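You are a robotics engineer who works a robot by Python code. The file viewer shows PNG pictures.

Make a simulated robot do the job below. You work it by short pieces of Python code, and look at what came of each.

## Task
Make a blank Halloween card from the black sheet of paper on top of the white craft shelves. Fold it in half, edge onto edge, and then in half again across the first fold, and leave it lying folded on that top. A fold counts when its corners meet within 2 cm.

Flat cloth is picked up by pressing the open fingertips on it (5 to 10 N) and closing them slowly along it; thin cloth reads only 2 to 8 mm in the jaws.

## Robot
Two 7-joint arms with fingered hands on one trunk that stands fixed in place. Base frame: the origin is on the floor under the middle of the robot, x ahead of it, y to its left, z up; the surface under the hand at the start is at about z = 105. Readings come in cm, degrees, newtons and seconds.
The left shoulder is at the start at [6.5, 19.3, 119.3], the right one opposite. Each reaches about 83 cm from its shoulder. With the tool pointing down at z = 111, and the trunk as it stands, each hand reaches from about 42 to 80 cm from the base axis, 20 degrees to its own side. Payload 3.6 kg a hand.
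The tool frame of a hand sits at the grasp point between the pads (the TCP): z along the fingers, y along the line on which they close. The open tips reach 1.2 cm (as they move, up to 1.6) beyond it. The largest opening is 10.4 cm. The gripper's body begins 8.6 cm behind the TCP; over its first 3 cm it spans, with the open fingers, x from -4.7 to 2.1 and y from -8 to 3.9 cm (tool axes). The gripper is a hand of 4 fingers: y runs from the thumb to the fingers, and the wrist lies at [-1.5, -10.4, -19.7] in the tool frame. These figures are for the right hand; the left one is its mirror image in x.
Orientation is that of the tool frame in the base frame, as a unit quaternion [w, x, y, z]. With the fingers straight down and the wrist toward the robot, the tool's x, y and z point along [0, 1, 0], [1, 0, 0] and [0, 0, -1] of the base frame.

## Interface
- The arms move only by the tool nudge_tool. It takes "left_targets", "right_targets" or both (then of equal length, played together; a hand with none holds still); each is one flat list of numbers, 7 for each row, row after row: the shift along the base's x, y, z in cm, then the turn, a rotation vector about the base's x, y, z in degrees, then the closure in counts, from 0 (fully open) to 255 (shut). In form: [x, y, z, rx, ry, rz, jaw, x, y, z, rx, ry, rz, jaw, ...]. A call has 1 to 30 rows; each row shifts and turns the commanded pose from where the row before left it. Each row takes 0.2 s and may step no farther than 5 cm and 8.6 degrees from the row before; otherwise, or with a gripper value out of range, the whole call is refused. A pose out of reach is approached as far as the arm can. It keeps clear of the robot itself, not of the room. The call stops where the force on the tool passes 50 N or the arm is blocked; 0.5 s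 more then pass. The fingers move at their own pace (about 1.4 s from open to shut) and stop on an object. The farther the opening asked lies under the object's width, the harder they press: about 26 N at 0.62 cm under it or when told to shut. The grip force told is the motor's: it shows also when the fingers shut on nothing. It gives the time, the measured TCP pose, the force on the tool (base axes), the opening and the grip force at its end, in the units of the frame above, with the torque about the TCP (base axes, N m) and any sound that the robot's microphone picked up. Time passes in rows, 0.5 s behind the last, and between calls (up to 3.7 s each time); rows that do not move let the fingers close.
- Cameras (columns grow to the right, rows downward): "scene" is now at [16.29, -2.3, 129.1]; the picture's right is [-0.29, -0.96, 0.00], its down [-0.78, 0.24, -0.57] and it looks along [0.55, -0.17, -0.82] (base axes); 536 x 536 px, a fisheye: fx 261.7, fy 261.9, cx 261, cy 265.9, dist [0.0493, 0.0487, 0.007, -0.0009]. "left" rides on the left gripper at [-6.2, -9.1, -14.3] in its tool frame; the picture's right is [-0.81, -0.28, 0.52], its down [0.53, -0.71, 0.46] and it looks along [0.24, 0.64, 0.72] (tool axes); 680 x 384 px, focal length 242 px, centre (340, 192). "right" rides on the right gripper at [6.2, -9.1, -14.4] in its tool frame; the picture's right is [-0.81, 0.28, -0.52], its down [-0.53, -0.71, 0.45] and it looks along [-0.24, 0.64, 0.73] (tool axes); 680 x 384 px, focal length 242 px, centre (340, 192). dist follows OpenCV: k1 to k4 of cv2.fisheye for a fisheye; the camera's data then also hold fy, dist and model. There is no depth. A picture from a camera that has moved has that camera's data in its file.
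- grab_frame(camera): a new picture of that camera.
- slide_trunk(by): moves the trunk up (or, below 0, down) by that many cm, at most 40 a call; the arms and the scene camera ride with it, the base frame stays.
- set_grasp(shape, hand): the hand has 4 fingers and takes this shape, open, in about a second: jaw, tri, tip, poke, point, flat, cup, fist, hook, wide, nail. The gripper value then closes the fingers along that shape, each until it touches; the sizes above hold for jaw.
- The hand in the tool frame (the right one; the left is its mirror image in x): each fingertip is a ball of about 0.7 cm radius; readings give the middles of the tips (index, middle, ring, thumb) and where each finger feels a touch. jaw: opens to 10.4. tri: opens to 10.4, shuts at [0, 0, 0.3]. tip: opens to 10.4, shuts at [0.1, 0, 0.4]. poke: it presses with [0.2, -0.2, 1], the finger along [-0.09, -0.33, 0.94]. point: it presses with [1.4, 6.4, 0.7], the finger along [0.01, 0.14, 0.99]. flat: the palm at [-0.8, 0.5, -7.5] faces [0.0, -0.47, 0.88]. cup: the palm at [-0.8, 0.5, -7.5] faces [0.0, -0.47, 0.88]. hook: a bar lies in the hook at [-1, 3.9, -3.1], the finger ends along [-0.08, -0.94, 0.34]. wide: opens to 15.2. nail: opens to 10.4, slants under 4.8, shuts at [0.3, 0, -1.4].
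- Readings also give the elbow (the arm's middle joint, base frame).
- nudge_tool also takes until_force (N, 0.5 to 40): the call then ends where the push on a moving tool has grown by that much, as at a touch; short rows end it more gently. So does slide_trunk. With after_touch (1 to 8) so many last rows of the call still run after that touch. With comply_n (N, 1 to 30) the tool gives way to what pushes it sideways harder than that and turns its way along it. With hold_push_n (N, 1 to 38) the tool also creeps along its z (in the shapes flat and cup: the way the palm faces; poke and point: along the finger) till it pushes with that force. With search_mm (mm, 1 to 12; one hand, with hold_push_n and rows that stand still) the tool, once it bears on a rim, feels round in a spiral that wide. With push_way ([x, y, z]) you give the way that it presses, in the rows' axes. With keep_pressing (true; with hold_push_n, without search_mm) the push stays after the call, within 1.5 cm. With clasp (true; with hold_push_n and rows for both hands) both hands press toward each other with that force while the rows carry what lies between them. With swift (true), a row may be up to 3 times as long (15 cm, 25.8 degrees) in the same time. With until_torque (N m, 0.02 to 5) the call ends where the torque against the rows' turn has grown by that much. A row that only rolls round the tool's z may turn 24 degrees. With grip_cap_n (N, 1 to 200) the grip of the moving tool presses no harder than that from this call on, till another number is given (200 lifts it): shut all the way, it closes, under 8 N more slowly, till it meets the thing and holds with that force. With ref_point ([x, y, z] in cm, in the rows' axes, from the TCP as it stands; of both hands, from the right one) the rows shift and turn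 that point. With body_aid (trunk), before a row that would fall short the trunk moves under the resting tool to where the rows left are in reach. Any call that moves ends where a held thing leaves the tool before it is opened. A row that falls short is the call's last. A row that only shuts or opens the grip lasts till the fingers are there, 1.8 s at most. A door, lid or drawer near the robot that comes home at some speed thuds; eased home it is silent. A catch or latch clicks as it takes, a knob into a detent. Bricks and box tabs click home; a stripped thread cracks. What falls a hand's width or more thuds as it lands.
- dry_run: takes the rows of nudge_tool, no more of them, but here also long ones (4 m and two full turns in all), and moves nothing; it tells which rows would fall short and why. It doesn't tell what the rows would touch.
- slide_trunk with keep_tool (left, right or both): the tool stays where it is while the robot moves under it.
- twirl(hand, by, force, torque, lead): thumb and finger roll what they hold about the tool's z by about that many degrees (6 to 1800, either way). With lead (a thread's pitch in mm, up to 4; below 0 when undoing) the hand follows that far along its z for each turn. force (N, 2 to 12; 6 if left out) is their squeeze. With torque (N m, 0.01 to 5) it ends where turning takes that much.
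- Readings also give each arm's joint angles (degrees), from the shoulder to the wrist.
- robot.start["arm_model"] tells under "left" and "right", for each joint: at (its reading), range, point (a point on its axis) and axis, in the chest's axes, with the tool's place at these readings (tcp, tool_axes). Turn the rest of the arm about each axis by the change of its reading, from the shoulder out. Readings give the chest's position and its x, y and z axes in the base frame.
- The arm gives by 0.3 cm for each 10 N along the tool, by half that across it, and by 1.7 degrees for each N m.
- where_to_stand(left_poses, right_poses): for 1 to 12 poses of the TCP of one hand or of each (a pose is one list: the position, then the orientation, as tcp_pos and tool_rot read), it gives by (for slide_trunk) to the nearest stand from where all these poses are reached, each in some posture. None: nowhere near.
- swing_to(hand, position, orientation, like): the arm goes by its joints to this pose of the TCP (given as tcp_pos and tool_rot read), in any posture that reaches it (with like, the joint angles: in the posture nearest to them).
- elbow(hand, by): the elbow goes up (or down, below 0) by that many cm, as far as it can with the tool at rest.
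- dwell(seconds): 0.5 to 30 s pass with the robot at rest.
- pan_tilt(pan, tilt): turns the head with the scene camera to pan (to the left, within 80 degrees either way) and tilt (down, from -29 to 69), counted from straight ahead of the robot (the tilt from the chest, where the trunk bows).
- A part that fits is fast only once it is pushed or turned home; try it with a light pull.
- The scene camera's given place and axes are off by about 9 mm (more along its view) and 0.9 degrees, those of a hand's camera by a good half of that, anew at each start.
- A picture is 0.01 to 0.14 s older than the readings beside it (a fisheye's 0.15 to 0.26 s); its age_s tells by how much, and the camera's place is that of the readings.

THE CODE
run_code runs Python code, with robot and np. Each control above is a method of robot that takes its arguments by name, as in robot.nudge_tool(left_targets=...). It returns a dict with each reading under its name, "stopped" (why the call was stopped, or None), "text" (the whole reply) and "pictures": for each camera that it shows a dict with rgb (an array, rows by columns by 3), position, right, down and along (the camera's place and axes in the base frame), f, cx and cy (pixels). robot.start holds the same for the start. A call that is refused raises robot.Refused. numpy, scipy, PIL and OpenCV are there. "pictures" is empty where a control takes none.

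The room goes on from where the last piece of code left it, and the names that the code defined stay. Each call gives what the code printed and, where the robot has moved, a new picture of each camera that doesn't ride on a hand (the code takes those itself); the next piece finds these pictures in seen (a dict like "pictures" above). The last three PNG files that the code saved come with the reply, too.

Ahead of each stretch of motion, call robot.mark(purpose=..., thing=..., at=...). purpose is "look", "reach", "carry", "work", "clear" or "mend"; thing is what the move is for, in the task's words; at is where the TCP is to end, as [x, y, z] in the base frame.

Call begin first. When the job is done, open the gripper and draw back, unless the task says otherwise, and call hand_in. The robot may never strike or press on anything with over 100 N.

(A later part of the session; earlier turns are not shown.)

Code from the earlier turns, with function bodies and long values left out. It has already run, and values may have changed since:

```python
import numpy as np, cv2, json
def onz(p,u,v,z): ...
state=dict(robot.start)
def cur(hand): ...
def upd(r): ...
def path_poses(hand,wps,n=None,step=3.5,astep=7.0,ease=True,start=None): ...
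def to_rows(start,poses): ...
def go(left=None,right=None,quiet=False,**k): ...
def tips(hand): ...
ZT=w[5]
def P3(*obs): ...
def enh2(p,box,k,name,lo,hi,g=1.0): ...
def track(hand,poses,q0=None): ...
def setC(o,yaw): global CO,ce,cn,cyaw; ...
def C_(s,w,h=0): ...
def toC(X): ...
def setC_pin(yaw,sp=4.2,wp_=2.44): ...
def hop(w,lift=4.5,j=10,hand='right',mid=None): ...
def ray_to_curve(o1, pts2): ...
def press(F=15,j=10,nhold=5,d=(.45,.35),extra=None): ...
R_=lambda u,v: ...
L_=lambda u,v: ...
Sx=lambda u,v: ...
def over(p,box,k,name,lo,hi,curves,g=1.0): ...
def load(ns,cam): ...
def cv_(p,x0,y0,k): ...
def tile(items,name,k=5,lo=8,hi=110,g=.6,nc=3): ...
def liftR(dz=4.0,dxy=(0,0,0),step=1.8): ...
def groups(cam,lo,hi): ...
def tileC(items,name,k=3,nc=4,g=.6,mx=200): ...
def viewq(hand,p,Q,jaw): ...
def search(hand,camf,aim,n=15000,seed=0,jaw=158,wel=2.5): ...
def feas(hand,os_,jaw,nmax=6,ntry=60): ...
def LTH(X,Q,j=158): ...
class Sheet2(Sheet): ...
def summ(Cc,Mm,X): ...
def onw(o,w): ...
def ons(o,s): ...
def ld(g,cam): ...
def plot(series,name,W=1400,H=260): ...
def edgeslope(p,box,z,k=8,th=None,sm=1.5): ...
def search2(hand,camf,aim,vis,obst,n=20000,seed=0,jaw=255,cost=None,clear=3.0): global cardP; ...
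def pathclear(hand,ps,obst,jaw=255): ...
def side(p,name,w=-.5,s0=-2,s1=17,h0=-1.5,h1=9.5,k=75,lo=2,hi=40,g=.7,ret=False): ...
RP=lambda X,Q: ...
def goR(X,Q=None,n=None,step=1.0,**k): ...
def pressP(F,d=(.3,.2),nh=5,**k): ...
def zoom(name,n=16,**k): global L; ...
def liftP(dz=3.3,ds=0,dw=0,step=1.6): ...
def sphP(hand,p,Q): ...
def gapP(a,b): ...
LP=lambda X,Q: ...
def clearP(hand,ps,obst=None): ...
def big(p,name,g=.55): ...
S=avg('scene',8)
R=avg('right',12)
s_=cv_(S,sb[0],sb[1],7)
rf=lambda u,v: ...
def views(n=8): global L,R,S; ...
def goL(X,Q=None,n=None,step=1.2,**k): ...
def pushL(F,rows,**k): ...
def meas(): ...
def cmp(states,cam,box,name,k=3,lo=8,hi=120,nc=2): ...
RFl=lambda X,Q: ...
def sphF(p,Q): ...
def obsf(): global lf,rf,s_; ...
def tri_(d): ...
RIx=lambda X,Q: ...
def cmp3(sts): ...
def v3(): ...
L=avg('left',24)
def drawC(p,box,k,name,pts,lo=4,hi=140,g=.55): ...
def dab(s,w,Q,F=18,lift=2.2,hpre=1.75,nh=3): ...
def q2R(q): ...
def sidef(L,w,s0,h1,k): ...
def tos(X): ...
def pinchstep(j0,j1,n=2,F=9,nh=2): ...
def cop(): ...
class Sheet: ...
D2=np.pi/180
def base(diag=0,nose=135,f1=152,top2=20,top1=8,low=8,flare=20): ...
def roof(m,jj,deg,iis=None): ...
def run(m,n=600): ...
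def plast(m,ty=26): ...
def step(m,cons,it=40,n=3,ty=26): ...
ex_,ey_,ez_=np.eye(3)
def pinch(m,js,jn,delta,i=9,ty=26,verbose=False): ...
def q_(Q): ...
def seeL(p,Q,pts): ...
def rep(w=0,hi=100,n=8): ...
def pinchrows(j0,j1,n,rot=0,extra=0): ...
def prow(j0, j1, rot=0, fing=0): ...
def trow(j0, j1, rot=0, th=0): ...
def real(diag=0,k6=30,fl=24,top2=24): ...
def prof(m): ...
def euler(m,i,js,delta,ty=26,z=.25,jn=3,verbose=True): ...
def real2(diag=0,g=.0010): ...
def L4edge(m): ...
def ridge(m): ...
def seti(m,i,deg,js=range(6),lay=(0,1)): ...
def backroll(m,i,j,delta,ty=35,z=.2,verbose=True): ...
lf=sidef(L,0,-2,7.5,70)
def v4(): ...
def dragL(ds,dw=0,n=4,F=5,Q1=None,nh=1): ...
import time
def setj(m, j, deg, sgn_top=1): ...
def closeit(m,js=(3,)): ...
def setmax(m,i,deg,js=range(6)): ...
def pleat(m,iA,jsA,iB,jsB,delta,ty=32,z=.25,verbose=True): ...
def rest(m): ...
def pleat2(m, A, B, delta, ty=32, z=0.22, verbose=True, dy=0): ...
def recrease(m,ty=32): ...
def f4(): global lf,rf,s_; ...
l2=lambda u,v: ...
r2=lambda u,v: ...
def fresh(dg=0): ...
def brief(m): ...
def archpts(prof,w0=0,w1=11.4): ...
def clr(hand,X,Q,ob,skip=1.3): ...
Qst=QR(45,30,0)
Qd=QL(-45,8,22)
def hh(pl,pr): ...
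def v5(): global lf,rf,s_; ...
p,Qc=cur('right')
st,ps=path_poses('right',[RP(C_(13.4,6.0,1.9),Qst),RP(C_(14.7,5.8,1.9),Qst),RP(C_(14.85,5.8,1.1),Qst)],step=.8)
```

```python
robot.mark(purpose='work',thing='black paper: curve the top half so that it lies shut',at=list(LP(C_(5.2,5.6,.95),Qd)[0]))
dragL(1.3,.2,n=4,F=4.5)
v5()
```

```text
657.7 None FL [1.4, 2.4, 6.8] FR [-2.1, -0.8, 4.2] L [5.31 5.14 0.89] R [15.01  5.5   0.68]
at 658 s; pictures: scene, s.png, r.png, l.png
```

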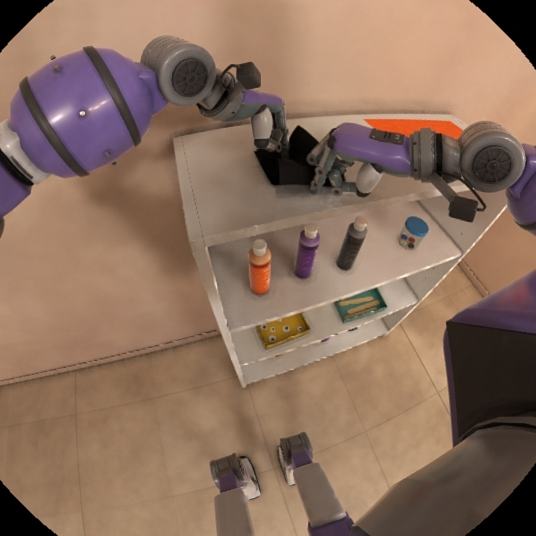

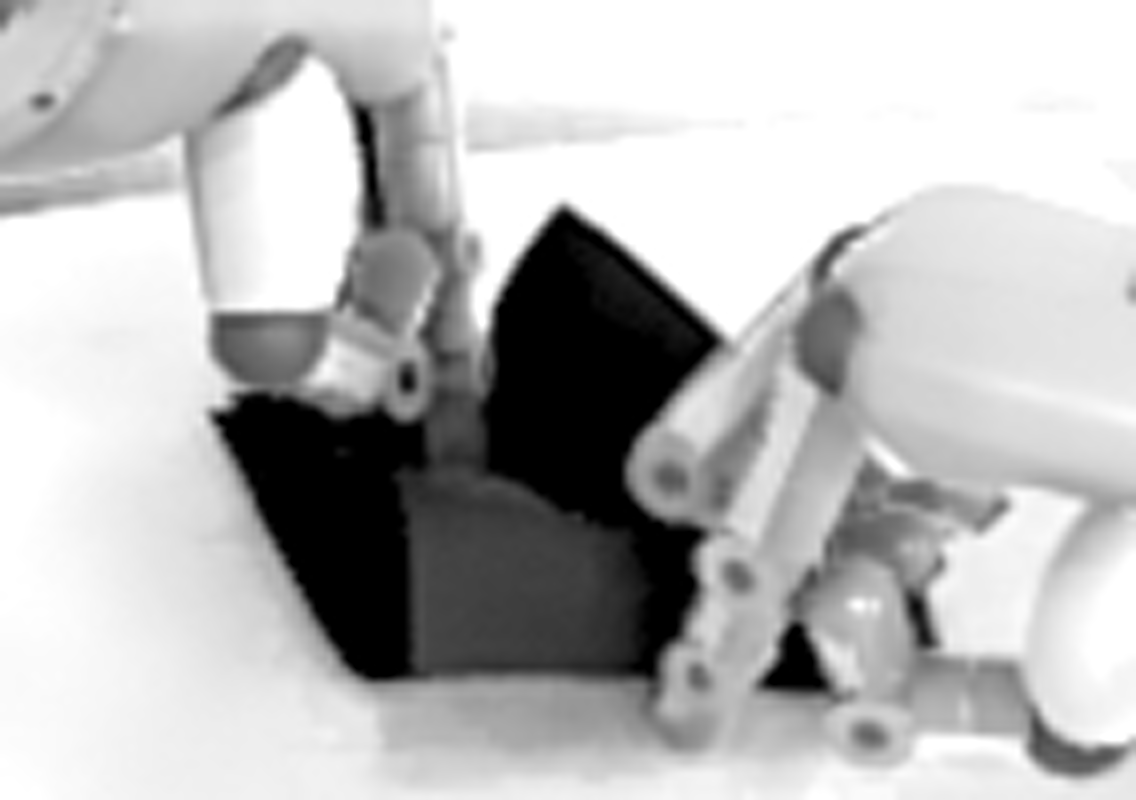

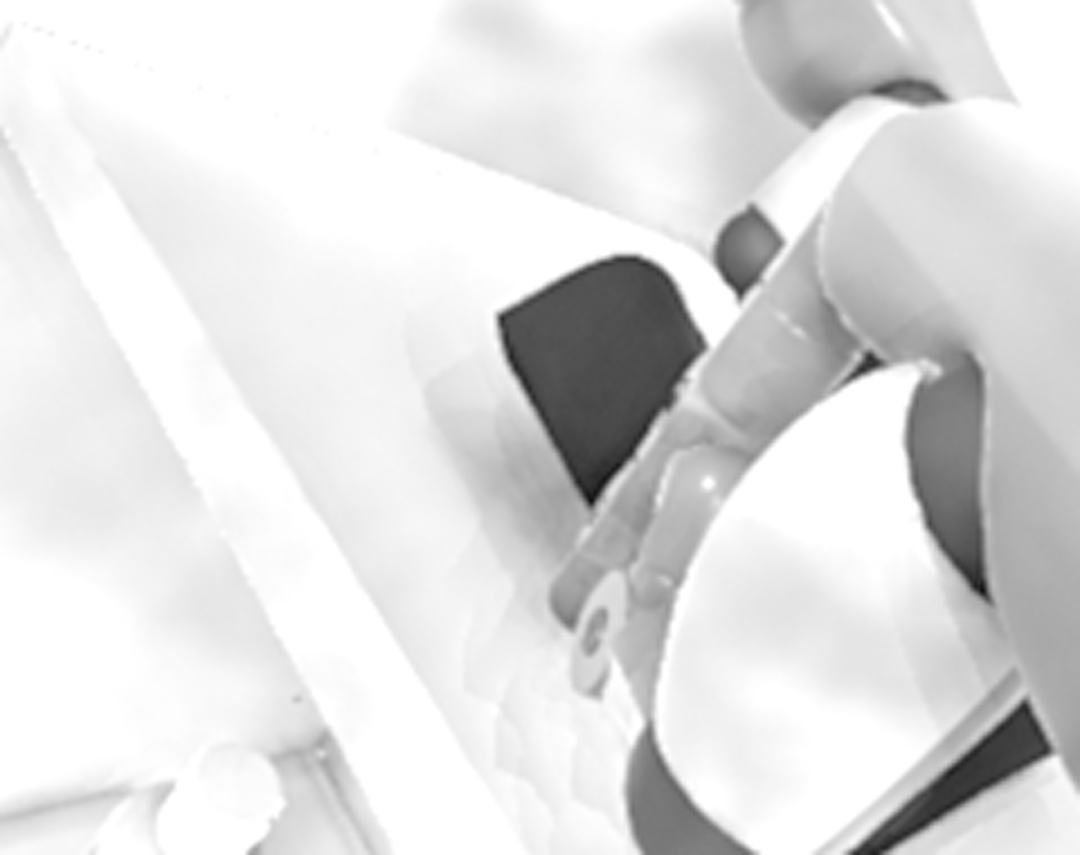

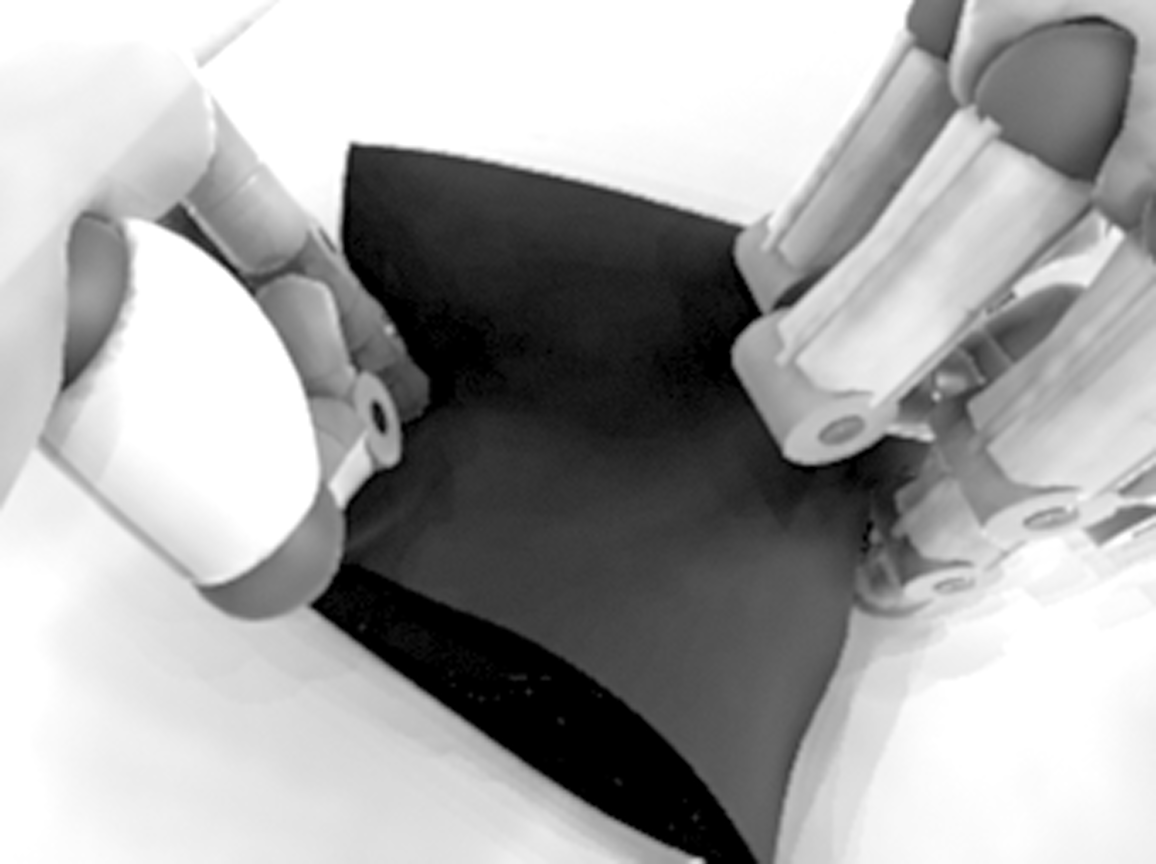

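```python
tri_({'rT':(s_(563,205),lf(352,144)),'nL':(s_(412,672),rf(498,315))})
def pleat3(m,A,B,delta,ty=32,z=.22,verbose=True,dy=0,seed=0,jl=(0,3,6),stopz=None,hook=None):
    P0=m.P.copy(); vA=[m.id(*a) for a in A]; vB=[m.id(*b) for b in B]; h0=[m.X[v,2] for v in vB]
    for f in (.5,1):
        step(m,[(v,-ez_,-(h+(z-h)*f),100,True) for v,h in zip(vB,h0)]+[(vA[0],ex_,m.X[vA[0],0],1,False),(vA[0],ey_,m.X[vA[0],1],1,False),(vB[0],ey_,m.X[vB[0],1],1,False)],ty=ty)
    xa=m.X[vA[0]].copy(); xb=m.X[vB[0]].copy(); m.P=P0[P0[:,2]!=1]
    floor=[(m.id(k,j),ez_,.1,100,True) for k in range(8,15) for j in range(13)]
    low=[(m.id(14-k,j),-ez_,-.15,100,True) for k,j0 in (B[0],) for j in (j0,12-j0) if k>7]
    hold=[(v,-ez_,-z,100,True) for v in vB]+[(v,ex_,m.X[v,0],30,False) for v in vA]+[(vA[0],ey_,xa[1],10,False),(vA[0],ez_,xa[2] if stopz is None else stopz,10,False)]
    low+=[(m.id(14-B[0][0],B[0][1]),ey_,m.X[m.id(14-B[0][0],B[0][1]),1],1,False)]
    Fs=[]
    for d in np.linspace(0,delta,int(delta/.3)+2)[1:]:
        step(m,floor+low+hold+[(vB[0],ex_,xb[0]-d,30,False),(vB[0],ey_,xb[1]+dy*d/delta,10,False)],ty=ty,it=30); Fs.append(round(30*(m.X[vB[0],0]-(xb[0]-d))*.29,1))
    if verbose:
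        for j in jl: print('   j',j,[np.round(m.X[m.id(k,j)][[0,2]],1).tolist() for k in range(7,15)])
        print('   F',Fs[::2],'y c4,rT',m.X[[m.id(14,0),m.id(14,6)],1].round(1))
    for d in np.linspace(delta,0,7)[1:-1]:
        m.cons=floor+low+hold+[(vB[0],-ex_,-(xb[0]-d),30,True),(vB[0],ey_,xb[1]+dy*d/delta,10,False)]; m.solve(30)
    m.cons=floor; m.solve(100); m.P=P0; m.cons=[]; m.solve(400)
t0=time.time()
for dg in (0,2):
  for j,dl in ((3,2.5),(5,2.5)):
    m=fresh(dg); pleat3(m,[(7,3)],[(13,j),(14,j)],dl); print(dg,j,dl,brief(m),round(time.time()-t0))
```

```text
rT [ 55.3  -21.28 109.66] [2.8  8.43 4.89] [0.0, 0.0]
nL [ 43.37 -13.45 107.25] [14.45  0.19  2.48] [0.03, 0.03]
   j 0 [[-13.8, 0.5], [-12.6, 2.1], [-11.2, 3.6], [-9.2, 3.6], [-7.4, 2.8], [-5.6, 1.9], [-4.3, 0.4], [-2.3, 0.2]]
   j 3 [[-13.9, 1.0], [-12.7, 2.7], [-11.3, 4.0], [-9.3, 3.9], [-7.6, 2.8], [-6.0, 1.7], [-4.6, 0.2], [-2.6, 0.1]]
   j 6 [[-14.0, 1.5], [-12.9, 3.2], [-11.3, 4.5], [-9.4, 4.0], [-7.8, 2.8], [-6.3, 1.5], [-4.8, 0.2], [-2.8, 0.1]]
   F [np.float64(0.2), np.float64(0.4), np.float64(0.5), np.float64(0.6), np.float64(0.6)] y c4,rT [ 0.1 11.5]
0 3 2.5 d14 5.52 (plan 1.3) d12 1.44 d34 2.00 d23 2.13 dr 3.86 max 5.7 L4 [135, 0, 20, 0, -22, 0, -34] 5
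   j 0 [[-13.8, 0.8], [-12.3, 2.2], [-10.8, 3.5], [-8.8, 3.6], [-6.9, 2.9], [-5.0, 2.3], [-3.4, 1.1], [-1.4, 0.9]]
   j 3 [[-13.9, 1.4], [-12.5, 2.9], [-10.9, 4.1], [-8.9, 4.0], [-7.2, 3.1], [-5.5, 2.0], [-4.1, 0.6], [-2.1, 0.3]]
   j 6 [[-14.0, 2.0], [-12.8, 3.6], [-11.1, 4.7], [-9.2, 4.2], [-7.6, 3.0], [-6.2, 1.5], [-4.8, 0.1], [-2.8, 0.1]]
   F [np.float64(0.2), np.float64(0.4), np.float64(0.4), np.float64(0.5), np.float64(0.5)] y c4,rT [ 0.3 11.7]
0 5 2.5 d14 6.02 (plan 1.5) d12 1.43 d34 2.13 d23 2.52 dr 4.30 max 6.2 L4 [135, 0, 18, 0, -22, 0, -34] 11
   j 0 [[-13.8, 1.6], [-12.7, 3.2], [-11.2, 4.6], [-9.3, 4.3], [-7.7, 3.0], [-6.2, 1.8], [-4.9, 0.3], [-2.9, 0.1]]
   j 3 [[-13.9, 1.1], [-12.7, 2.7], [-11.2, 4.1], [-9.2, 3.9], [-7.6, 2.8], [-6.0, 1.7], [-4.6, 0.2], [-2.6, 0.1]]
   j 6 [[-13.9, 0.6], [-12.7, 2.3], [-11.2, 3.6], [-9.2, 3.5], [-7.4, 2.6], [-5.8, 1.5], [-4.2, 0.3], [-2.2, 0.2]]
   F [np.float64(0.2), np.float64(0.4), np.float64(0.5), np.float64(0.6), np.float64(0.7)] y c4,rT [-0.1 11.3]
2 3 2.5 d14 1.31 (plan 0.4) d12 0.24 d34 0.67 d23 0.42 dr 1.20 max 2.5 L4 [135, 0, 18, 0, -23, 0, -34] 16
   j 0 [[-13.8, 1.2], [-12.5, 2.8], [-11.0, 4.1], [-9.0, 4.0], [-7.2, 3.1], [-5.4, 2.2], [-3.8, 1.0], [-1.8, 0.9]]
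   j 3 [[-13.8, 1.2], [-12.6, 2.7], [-11.1, 4.0], [-9.1, 4.0], [-7.3, 3.0], [-5.7, 1.9], [-4.2, 0.5], [-2.2, 0.4]]
   j 6 [[-13.9, 1.0], [-12.7, 2.6], [-11.2, 4.0], [-9.2, 3.9], [-7.5, 2.9], [-6.0, 1.5], [-4.7, 0.1], [-2.7, 0.1]]
   F [np.float64(0.2), np.float64(0.4), np.float64(0.5), np.float64(0.6), np.float64(0.6)] y c4,rT [ 0.2 11.6]
2 5 2.5 d14 1.21 (plan 0.4) d12 0.26 d34 0.58 d23 0.39 dr 1.14 max 2.4 L4 [135, 0, 18, 0, -18, 0, -34] 22
at 658 s; pictures: none, as the robot has not moved
```

```python
C,Rr=sphP('right',*cur('right')); print([(toC(c).tolist(),float(r)) for c,r in zip(C[:14],Rr)])
print([l for l in state['text'].split('\n') if 'touch' in l])
r=robot.dwell(seconds=.5); upd(r); print(r['text'])
enh2(L,(300,150,520,384),4.5,'l.png',4,45,.8); enh2(S,(270,115,355,195),12,'s.png',4,50,.7); big(R,'r.png')
```

```text
[([14.76, 5.26, 0.71], 0.8), ([15.16, 5.41, 2.7], 0.9), ([15.65, 5.54, 5.32], 0.95), ([16.27, 5.91, 7.56], 0.9), ([16.84, 6.31, 9.81], 1.2), ([16.12, 8.01, 4.59], 0.8), ([13.82, 6.35, 5.76], 1.0), ([15.03, 7.21, 3.89], 0.9), ([15.51, 9.75, 5.0], 0.8), ([12.65, 8.14, 6.01], 1.0), ([14.14, 8.84, 4.31], 0.9), ([13.83, 9.52, 9.81], 1.2), ([17.19, 6.37, 4.19], 0.8), ([18.55, 7.36, 2.72], 1.0)]
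['left_touch: [[0.21, 0.2, 0.91], -, -, -]', 'right_touch: [[0.28, -0.27, 0.8], -, -, -]']
time: 658.2
left_tcp_pos: [52.87, -17.97, 105.97]
left_tool_rot: [0.138, 0.899, 0.388, -0.148]
left_contact_force: [2.2, 1.9, 6.2]
left_mean force: [1.58, 1.67, 5.1]
left_still pressing with: 4.5
left_ft_torque: [0.0, -0.02, -0.01]
left_finger_gap: 0.0
left_grip_force: 0.0
left_shape: poke
left_fingertips: [[-0.18, -0.03, 0.23], [0.83, -0.29, -4.66], [2.46, -0.65, -5.53], [-0.59, -0.36, -4.04]]
left_touch: [[0.3, 0.29, 1.06], -, -, -]
left_joint angles: [115.0, 12.5, -81.8, 84.4, -98.6, 49.0, -142.1]
left_elbow: [37.64, 22.85, 118.23]
right_tcp_pos: [43.04, -19.07, 105.68]
right_tool_rot: [0.097, 0.369, 0.894, 0.236]
right_contact_force: [-1.8, 0.1, 3.4]
right_mean force: [-1.98, -0.51, 4.37]
right_still pressing with: 5
right_ft_torque: [-0.02, 0.03, 0.03]
right_finger_gap: 0.04
right_grip_force: 0.1
right_shape: poke
right_fingertips: [[0.23, 0.04, 0.28], [-0.88, -0.35, -4.73], [-2.45, -0.68, -5.49], [0.64, -0.29, -4.1]]
right_touch: [[0.22, -0.2, 0.77], -, -, -]
right_joint angles: [-30.3, 85.4, 55.7, 135.5, 95.1, -24.7, -8.4]
right_elbow: [7.14, -50.45, 117.26]
trunk travel left (down, up): [-42.0, 11.6]
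chest position: [4.78, 0.06, 119.66]
chest axes: [[0.8954, -0.0002, -0.4453], [0.0, 1.0, -0.0003], [0.4453, 0.0003, 0.8954]]
head pan, tilt: [-16.8, 54.9]
at 658 s; pictures: scene, l.png, s.png, r.png
```

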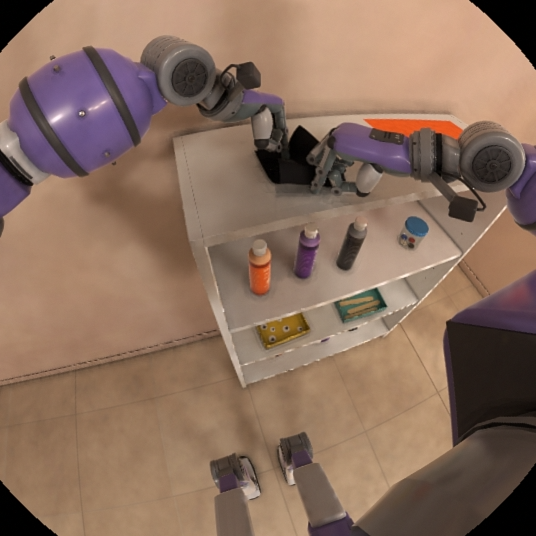

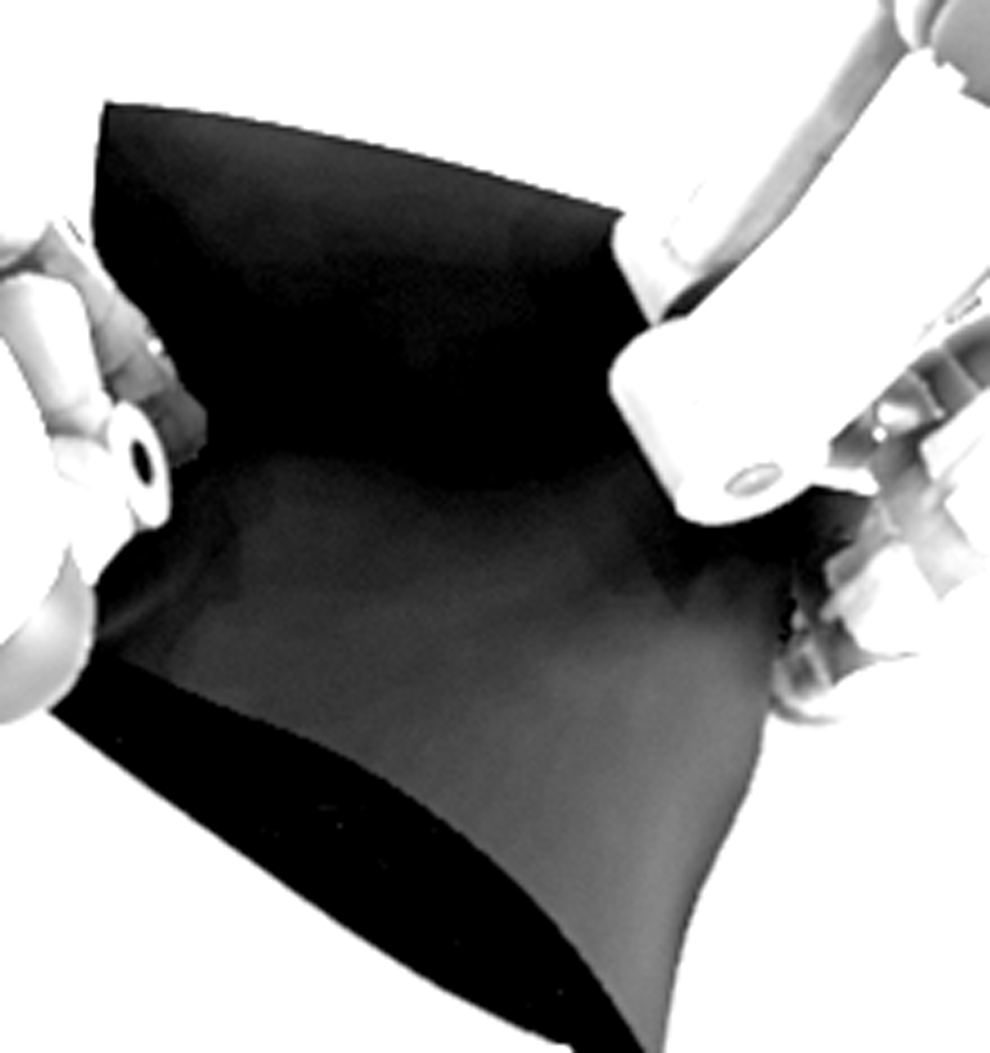

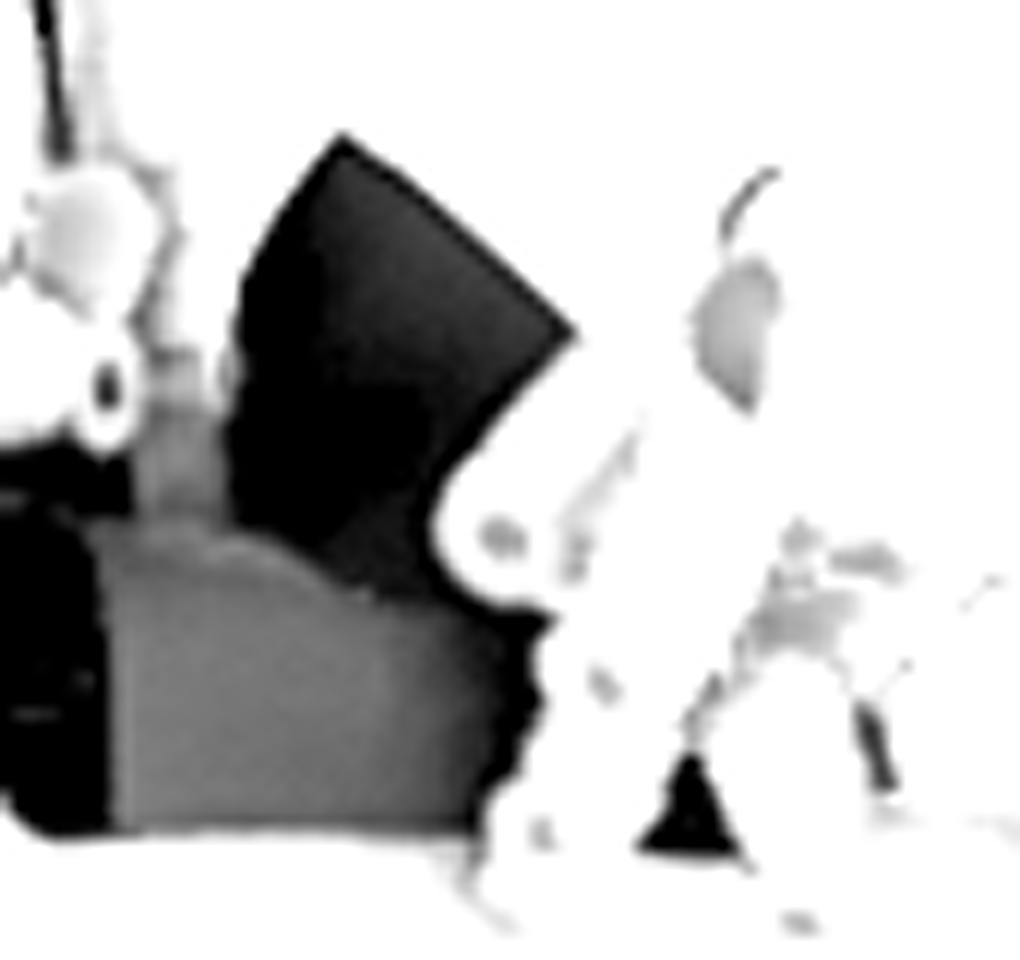

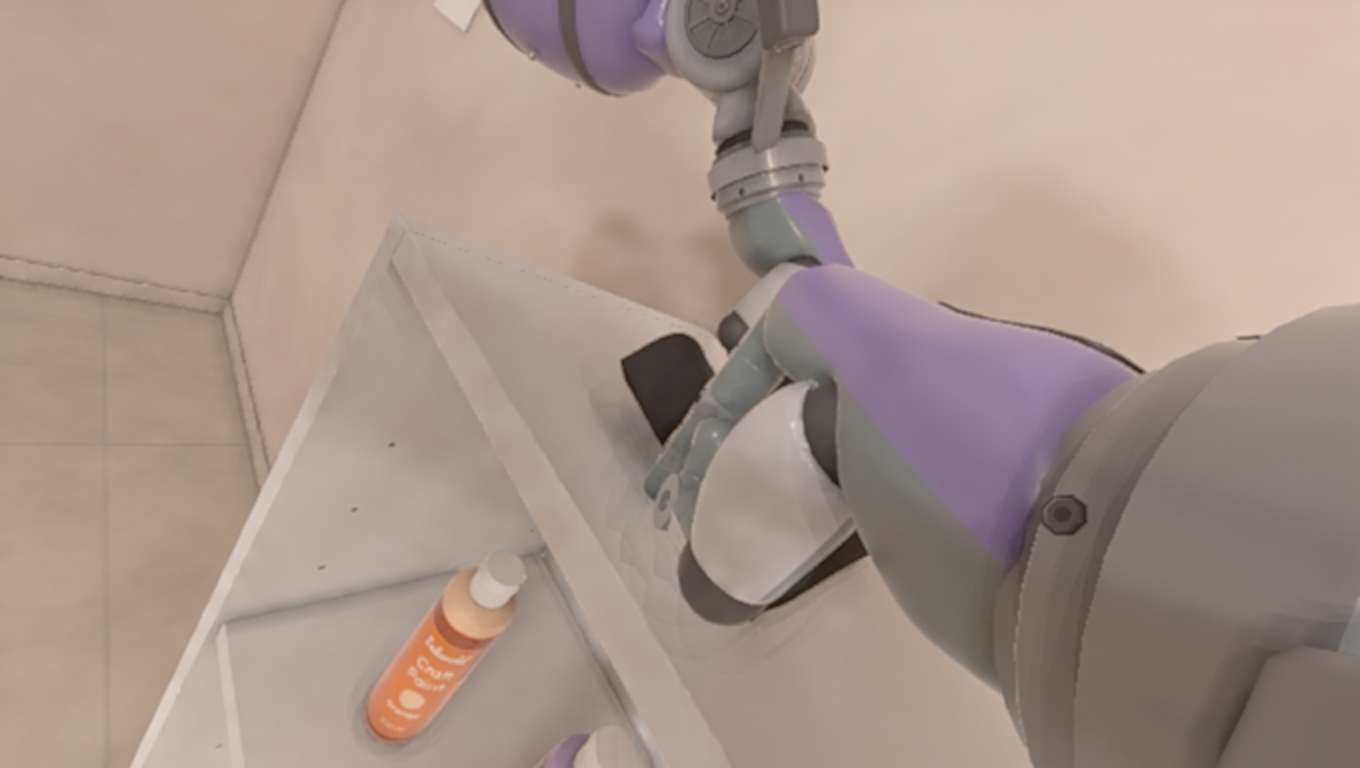

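```python
v5()
Lc=[(345,563),(400,581),(470,604),(540,636),(600,680),(650,722),(700,780),(740,835),(760,860)]
Rc=[(498,315),(550,285),(595,264),(625,255),(650,259),(672,280),(688,315),(703,345)]
def dens(c,n=20):
    c=np.array(c,float); t=np.linspace(0,len(c)-1,(len(c)-1)*n+1); return np.stack([np.interp(t,range(len(c)),c[:,k]) for k in (0,1)],1)
for q in Rc:
    best=min(((sum(P3(rf(*q),lf(*u))[1]),tuple(u)) for u in dens(Lc,10)))
    X,e=P3(rf(*q),lf(*best[1])); print(q,np.round(best[1]),toC(X),e)
print(toC(L['position']),toC(R['position']),toC(S['position']))
```

```text
(498, 315) [760. 860.] [14.25  0.17  2.47] [0.08, 0.08]
(550, 285) [728. 818.] [13.74  0.27  3.43] [0.0, 0.0]
(595, 264) [685. 763.] [13.16  0.42  4.18] [0.0, 0.0]
(625, 255) [650. 722.] [12.68  0.54  4.59] [0.0, 0.0]
(650, 259) [600. 680.] [12.01  0.65  4.72] [0.01, 0.01]
(672, 280) [546. 640.] [11.17  0.83  4.5 ] [0.01, 0.01]
(688, 315) [470. 604.] [9.84 0.94 3.86] [0.01, 0.01]
(703, 345) [389. 577.] [8.24 0.89 3.17] [0.01, 0.01]
[13.81 -2.36 16.28] [30.07 11.6   9.51] [ 41.21 -11.96  24.14]
at 658 s; pictures: s.png, r.png, l.png
```

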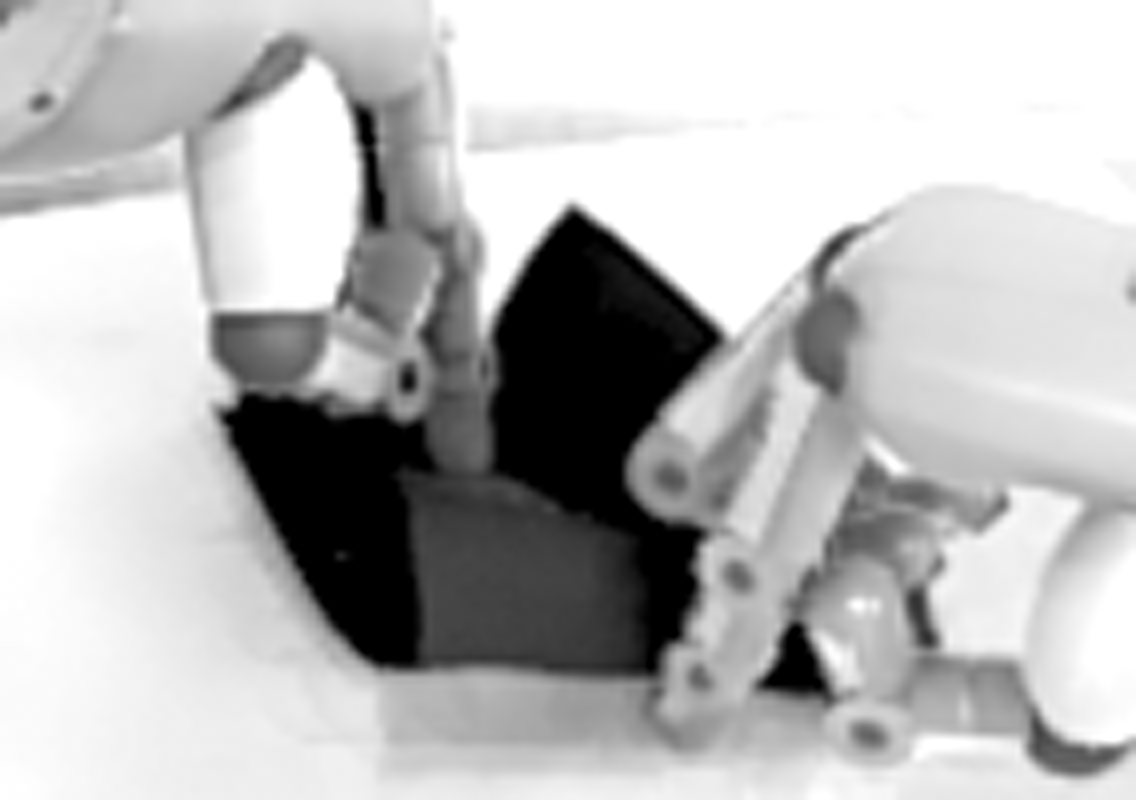

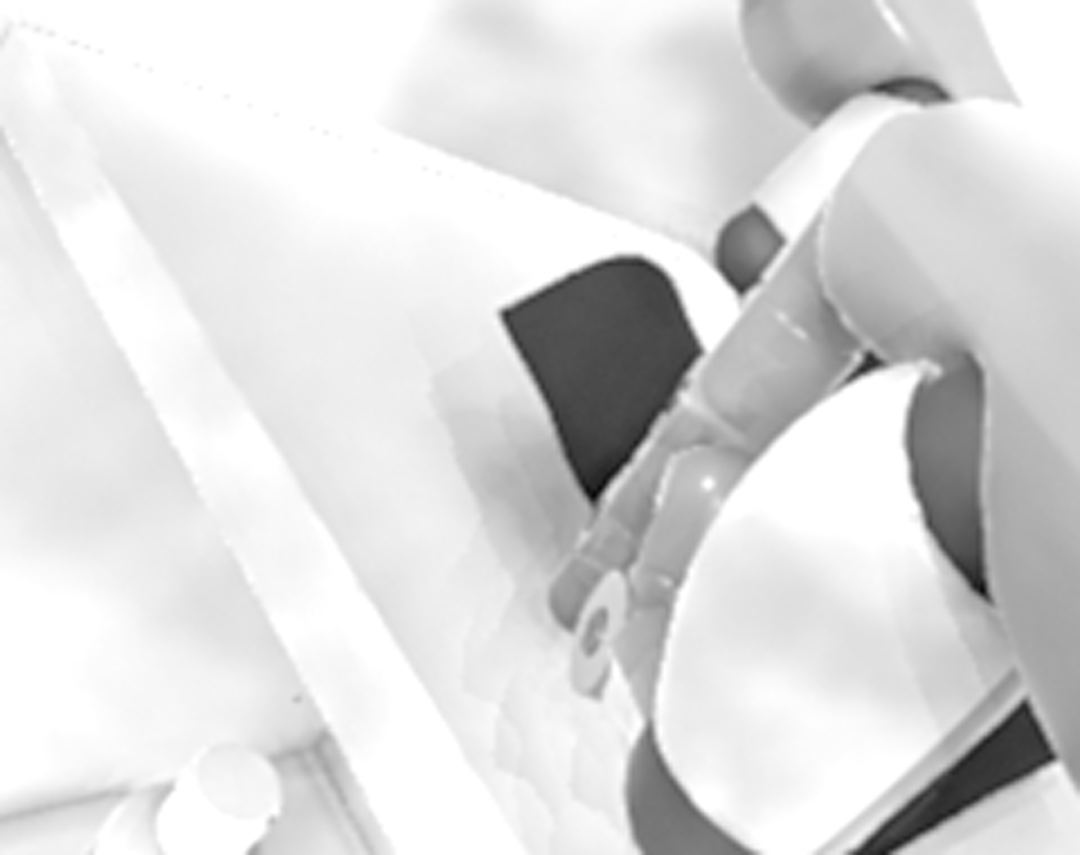

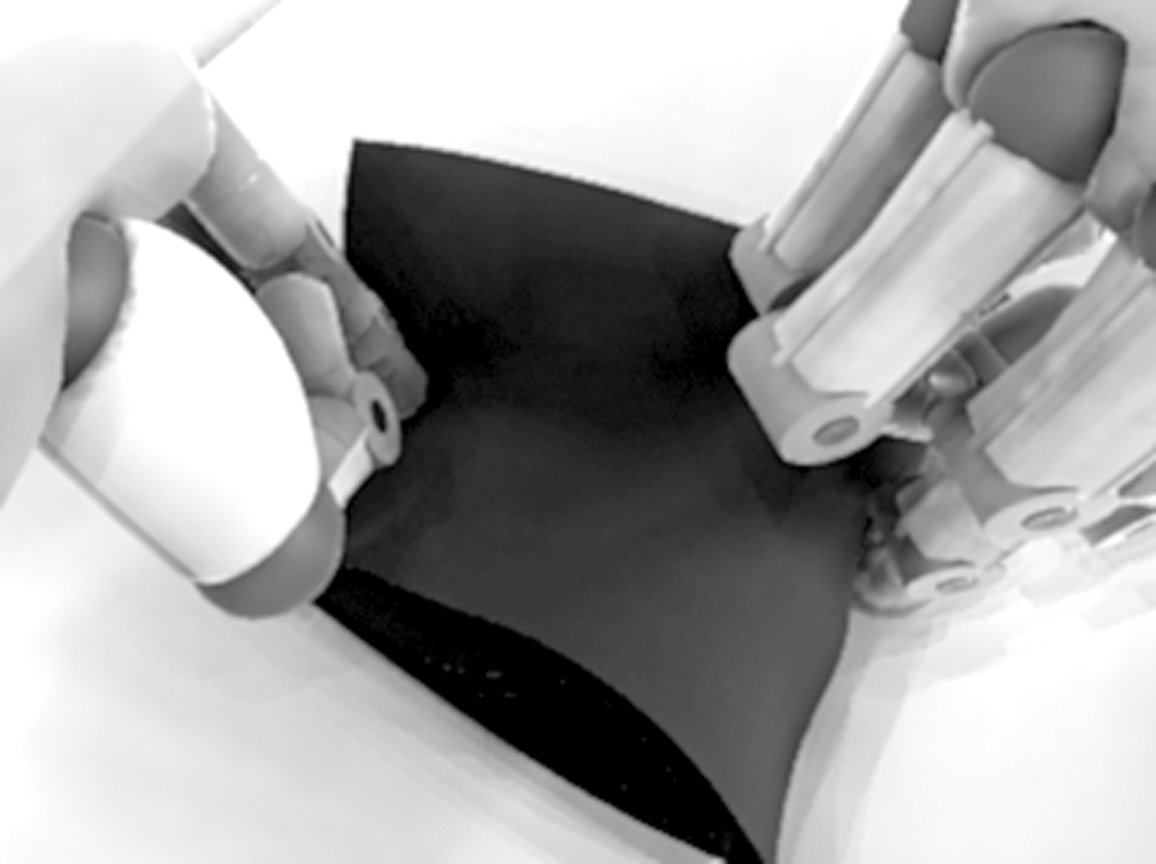

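```python
robot.mark(purpose='mend',thing='black paper: ease the top half back',at=list(LP(C_(2.8,5.3,.95),Qd)[0]))
dragL(-2.5,0,n=5,F=3,nh=0)
p,Qc=cur('left'); x=toC(tips('left')[0])
wl=[LP(C_(x[0]+.5,x[1],3.0),Qd),LP(C_(x[0]+1.6,x[1]+.8,6.5),Qd),LP(C_(x[0]+1.8,9.3,8.3),Qd)]
sl,pl=path_poses('left',wl,step=1.8); print([hh(a,cur('right')) for a in pl])
robot.mark(purpose='reach',thing='black paper: far end of the first fold',at=list(wl[-1][0]))
r=go(left=to_rows((p-[0,0,.09],Qc),pl),quiet=True); print(r['time'],r['stopped'],toC(tips('left')[0]),toC(tips('right')[0]),state['left_contact_force'],state['right_contact_force'])
v5()
```

```text
659.9 None FL [-0.9, 0.2, 4.3] FR [-2.3, -0.8, 4.1] L [2.73 5.55 1.  ] R [15.    5.52  0.64]
[7.3, 7.0, 6.7, 6.6, 6.6, 6.6, 6.2, 5.9]
662.0 None [4.39 9.32 8.25] [14.65  5.52  0.62] [0.5, 0.2, 0.2] [-2.2, 0.3, 4.5]
at 662 s; pictures: scene, s.png, r.png, l.png
```

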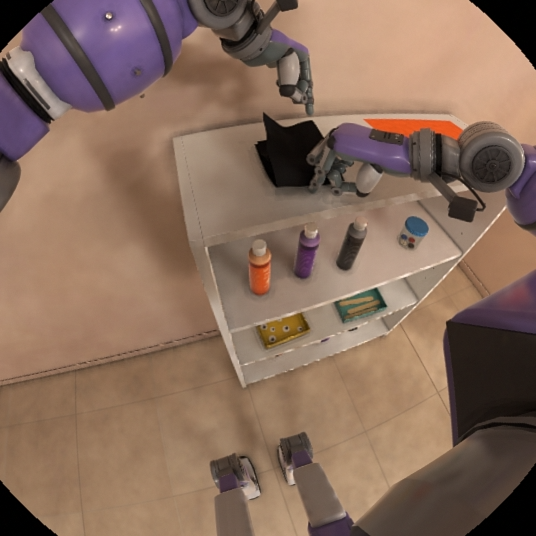

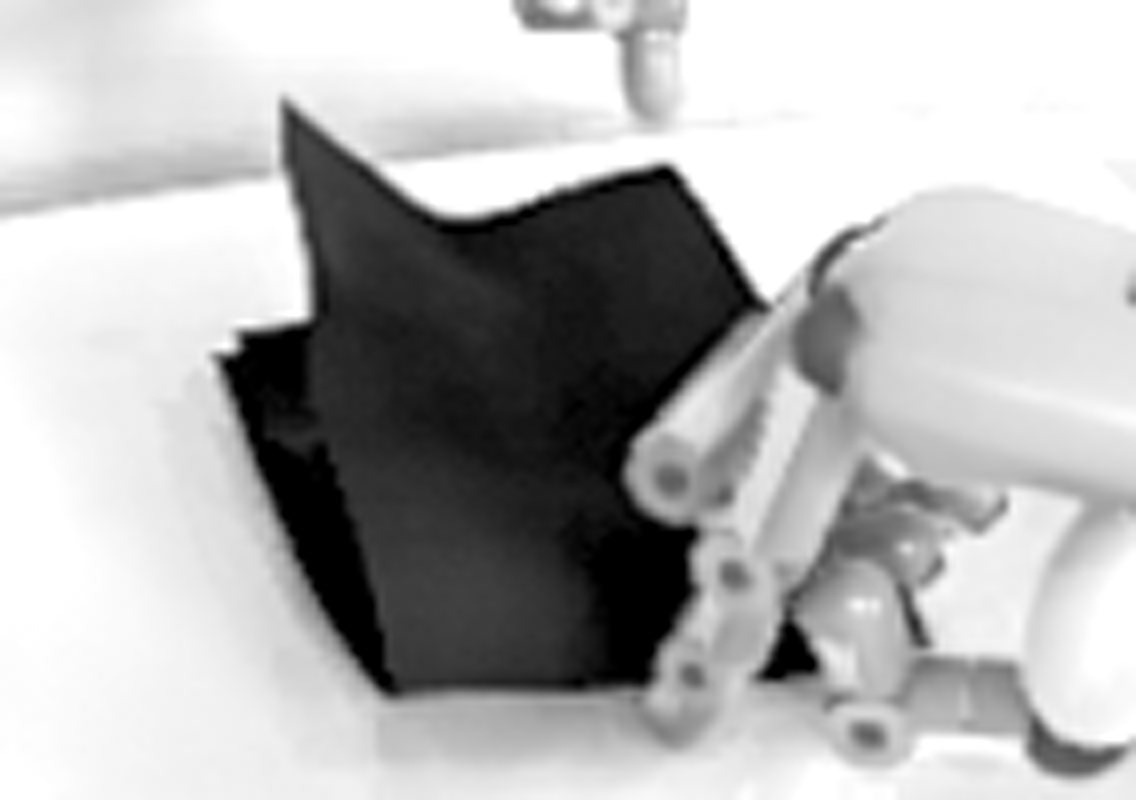

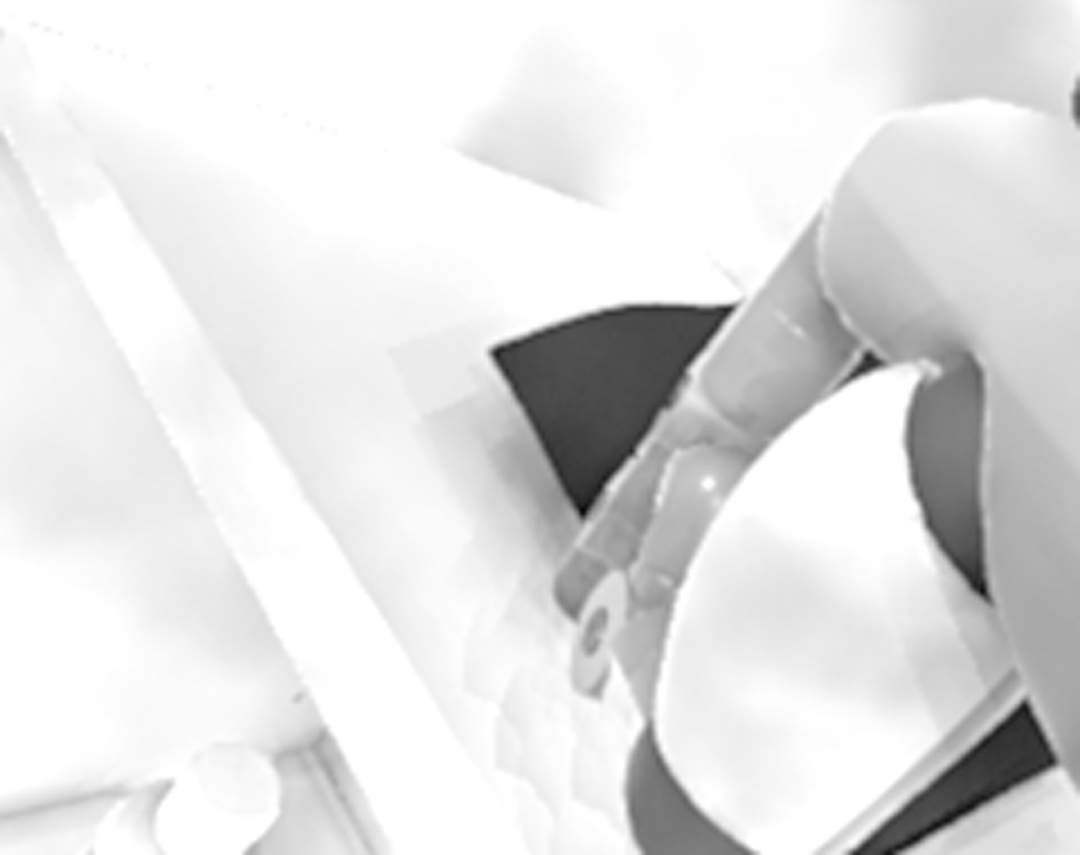

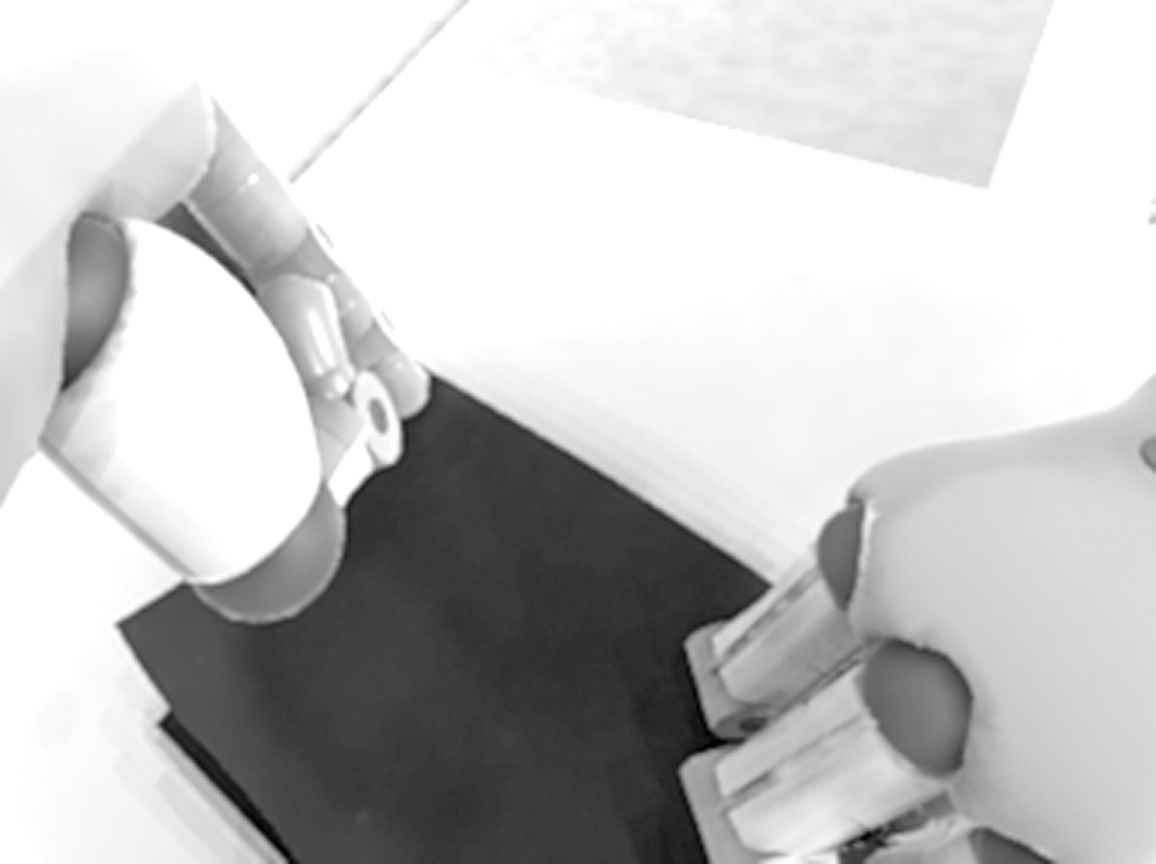

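```python
tri_({'c4':(s_(284,95),lf(118,624)),'nL':(s_(388,692),rf(489,350)),'c1':(s_(213,355),lf(158,724)),'rT':(s_(668,165),lf(422,362))})
def damaged(dg=0,f1=150,nose=138,ke=300):
    m=base(diag=dg,top2=26,top1=5,low=6,flare=25,f1=f1,nose=nose); m.g=.001; m.ke=ke
    m.seti(9,8,range(4,6)); m.seti(11,-30,range(4),lay=(0,)); m.seti(13,-33,range(5),lay=(0,)); m.seti(1,12)
    m.t0[m.line_j(3,range(10,14))]=SG4*-30*D2; m.t0[m.line_j(9,range(10,14))]=-SG4*-30*D2
    return m
SG4=1   # setj: deg=-35 is the roof shape; L4 (i>=7, j<6) then gets t0=+35
def roof(m,j,deg,is_=range(7)):
    lo=list(is_); hi=[13-i for i in is_]
    for sel,sg in ((m.line_j(j,hi),1),(m.line_j(12-j,hi),-1),(m.line_j(j,lo),-1),(m.line_j(12-j,lo),1)):
        m.t0[sel]=sg*np.maximum(sg*m.t0[sel],deg*D2)
t0=time.time()
for dg in (0,2):
    m=damaged(dg); m.solve(400); print(dg,'now',m.report())
    for j,deg in ((3,0),(3,30),(3,40),(3,55),(2,40),(2,55)):
        m=damaged(dg); roof(m,j,deg); closeit(m,(0,6)); m.solve(400); print(dg,j,deg,brief(m),round(time.time()-t0))
```

```text
c4 [ 55.97 -15.29 112.52] [1.93 2.46 7.75] [0.01, 0.01]
nL [ 44.32 -13.41 106.18] [13.5   0.18  1.41] [0.04, 0.04]
c1 [ 57.77 -14.22 105.83] [0.08 1.46 1.06] [0.01, 0.01]
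rT [ 54.94 -23.89 110.57] [ 3.25 11.02  5.8 ] [0.36, 0.36]
0 now h c1..4 [0.3 1.9 2.5 5. ] ridge [0.6 2.4] nose [0.7 0.6 0.4] max 5.0 | d14 4.76 d12 1.58 d34 2.55 dr 1.87
0 3 0 d14 3.68 (plan 0.7) d12 1.24 d34 2.07 d23 0.54 dr 1.85 max 3.9 L4 [138, 5, 20, 0, -20, 0, -32] 6
0 3 30 d14 2.61 (plan 0.4) d12 0.54 d34 1.97 d23 0.25 dr 1.65 max 3.2 L4 [138, 5, 20, 0, -20, 0, -32] 10
0 3 40 d14 1.28 (plan 0.2) d12 0.17 d34 0.99 d23 0.24 dr 0.82 max 2.7 L4 [138, 5, 20, 0, -20, 0, -32] 13
0 3 55 d14 0.85 (plan 0.0) d12 0.12 d34 0.55 d23 0.25 dr 0.63 max 3.2 L4 [138, 5, 20, 0, -20, 0, -32] 17
0 2 40 d14 2.67 (plan 0.2) d12 0.48 d34 1.31 d23 0.91 dr 1.71 max 3.6 L4 [138, 5, 20, 0, -20, 0, -32] 20
0 2 55 d14 0.80 (plan 0.0) d12 0.08 d34 0.39 d23 0.36 dr 1.24 max 2.8 L4 [138, 5, 20, 0, -20, 0, -32] 23
2 now h c1..4 [0.3 0.8 1.4 1.3] ridge [0.8 2.3] nose [0.7 0.6 0.5] max 2.3 | d14 1.12 d12 0.46 d34 0.20 dr 1.60
2 3 0 d14 1.41 (plan 0.6) d12 0.31 d34 0.58 d23 0.55 dr 1.45 max 2.2 L4 [138, 5, 20, 0, -20, 0, -32] 29
2 3 30 d14 0.83 (plan 0.1) d12 0.17 d34 0.54 d23 0.31 dr 0.95 max 2.1 L4 [138, 5, 20, 0, -20, 0, -32] 33
2 3 40 d14 0.35 (plan 0.1) d12 0.13 d34 0.16 d23 0.25 dr 0.79 max 2.4 L4 [138, 5, 20, 0, -20, 0, -32] 36
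2 3 55 d14 0.33 (plan 0.1) d12 0.15 d34 0.10 d23 0.24 dr 0.76 max 3.0 L4 [138, 5, 20, 0, -20, 0, -32] 38
2 2 40 d14 0.39 (plan 0.1) d12 0.16 d34 0.05 d23 0.31 dr 1.81 max 2.0 L4 [138, 5, 20, 0, -20, 0, -32] 41
2 2 55 d14 0.27 (plan 0.0) d12 0.13 d34 0.05 d23 0.17 dr 1.80 max 2.5 L4 [138, 5, 20, 0, -20, 0, -32] 42
at 662 s; pictures: none, as the robot has not moved
```

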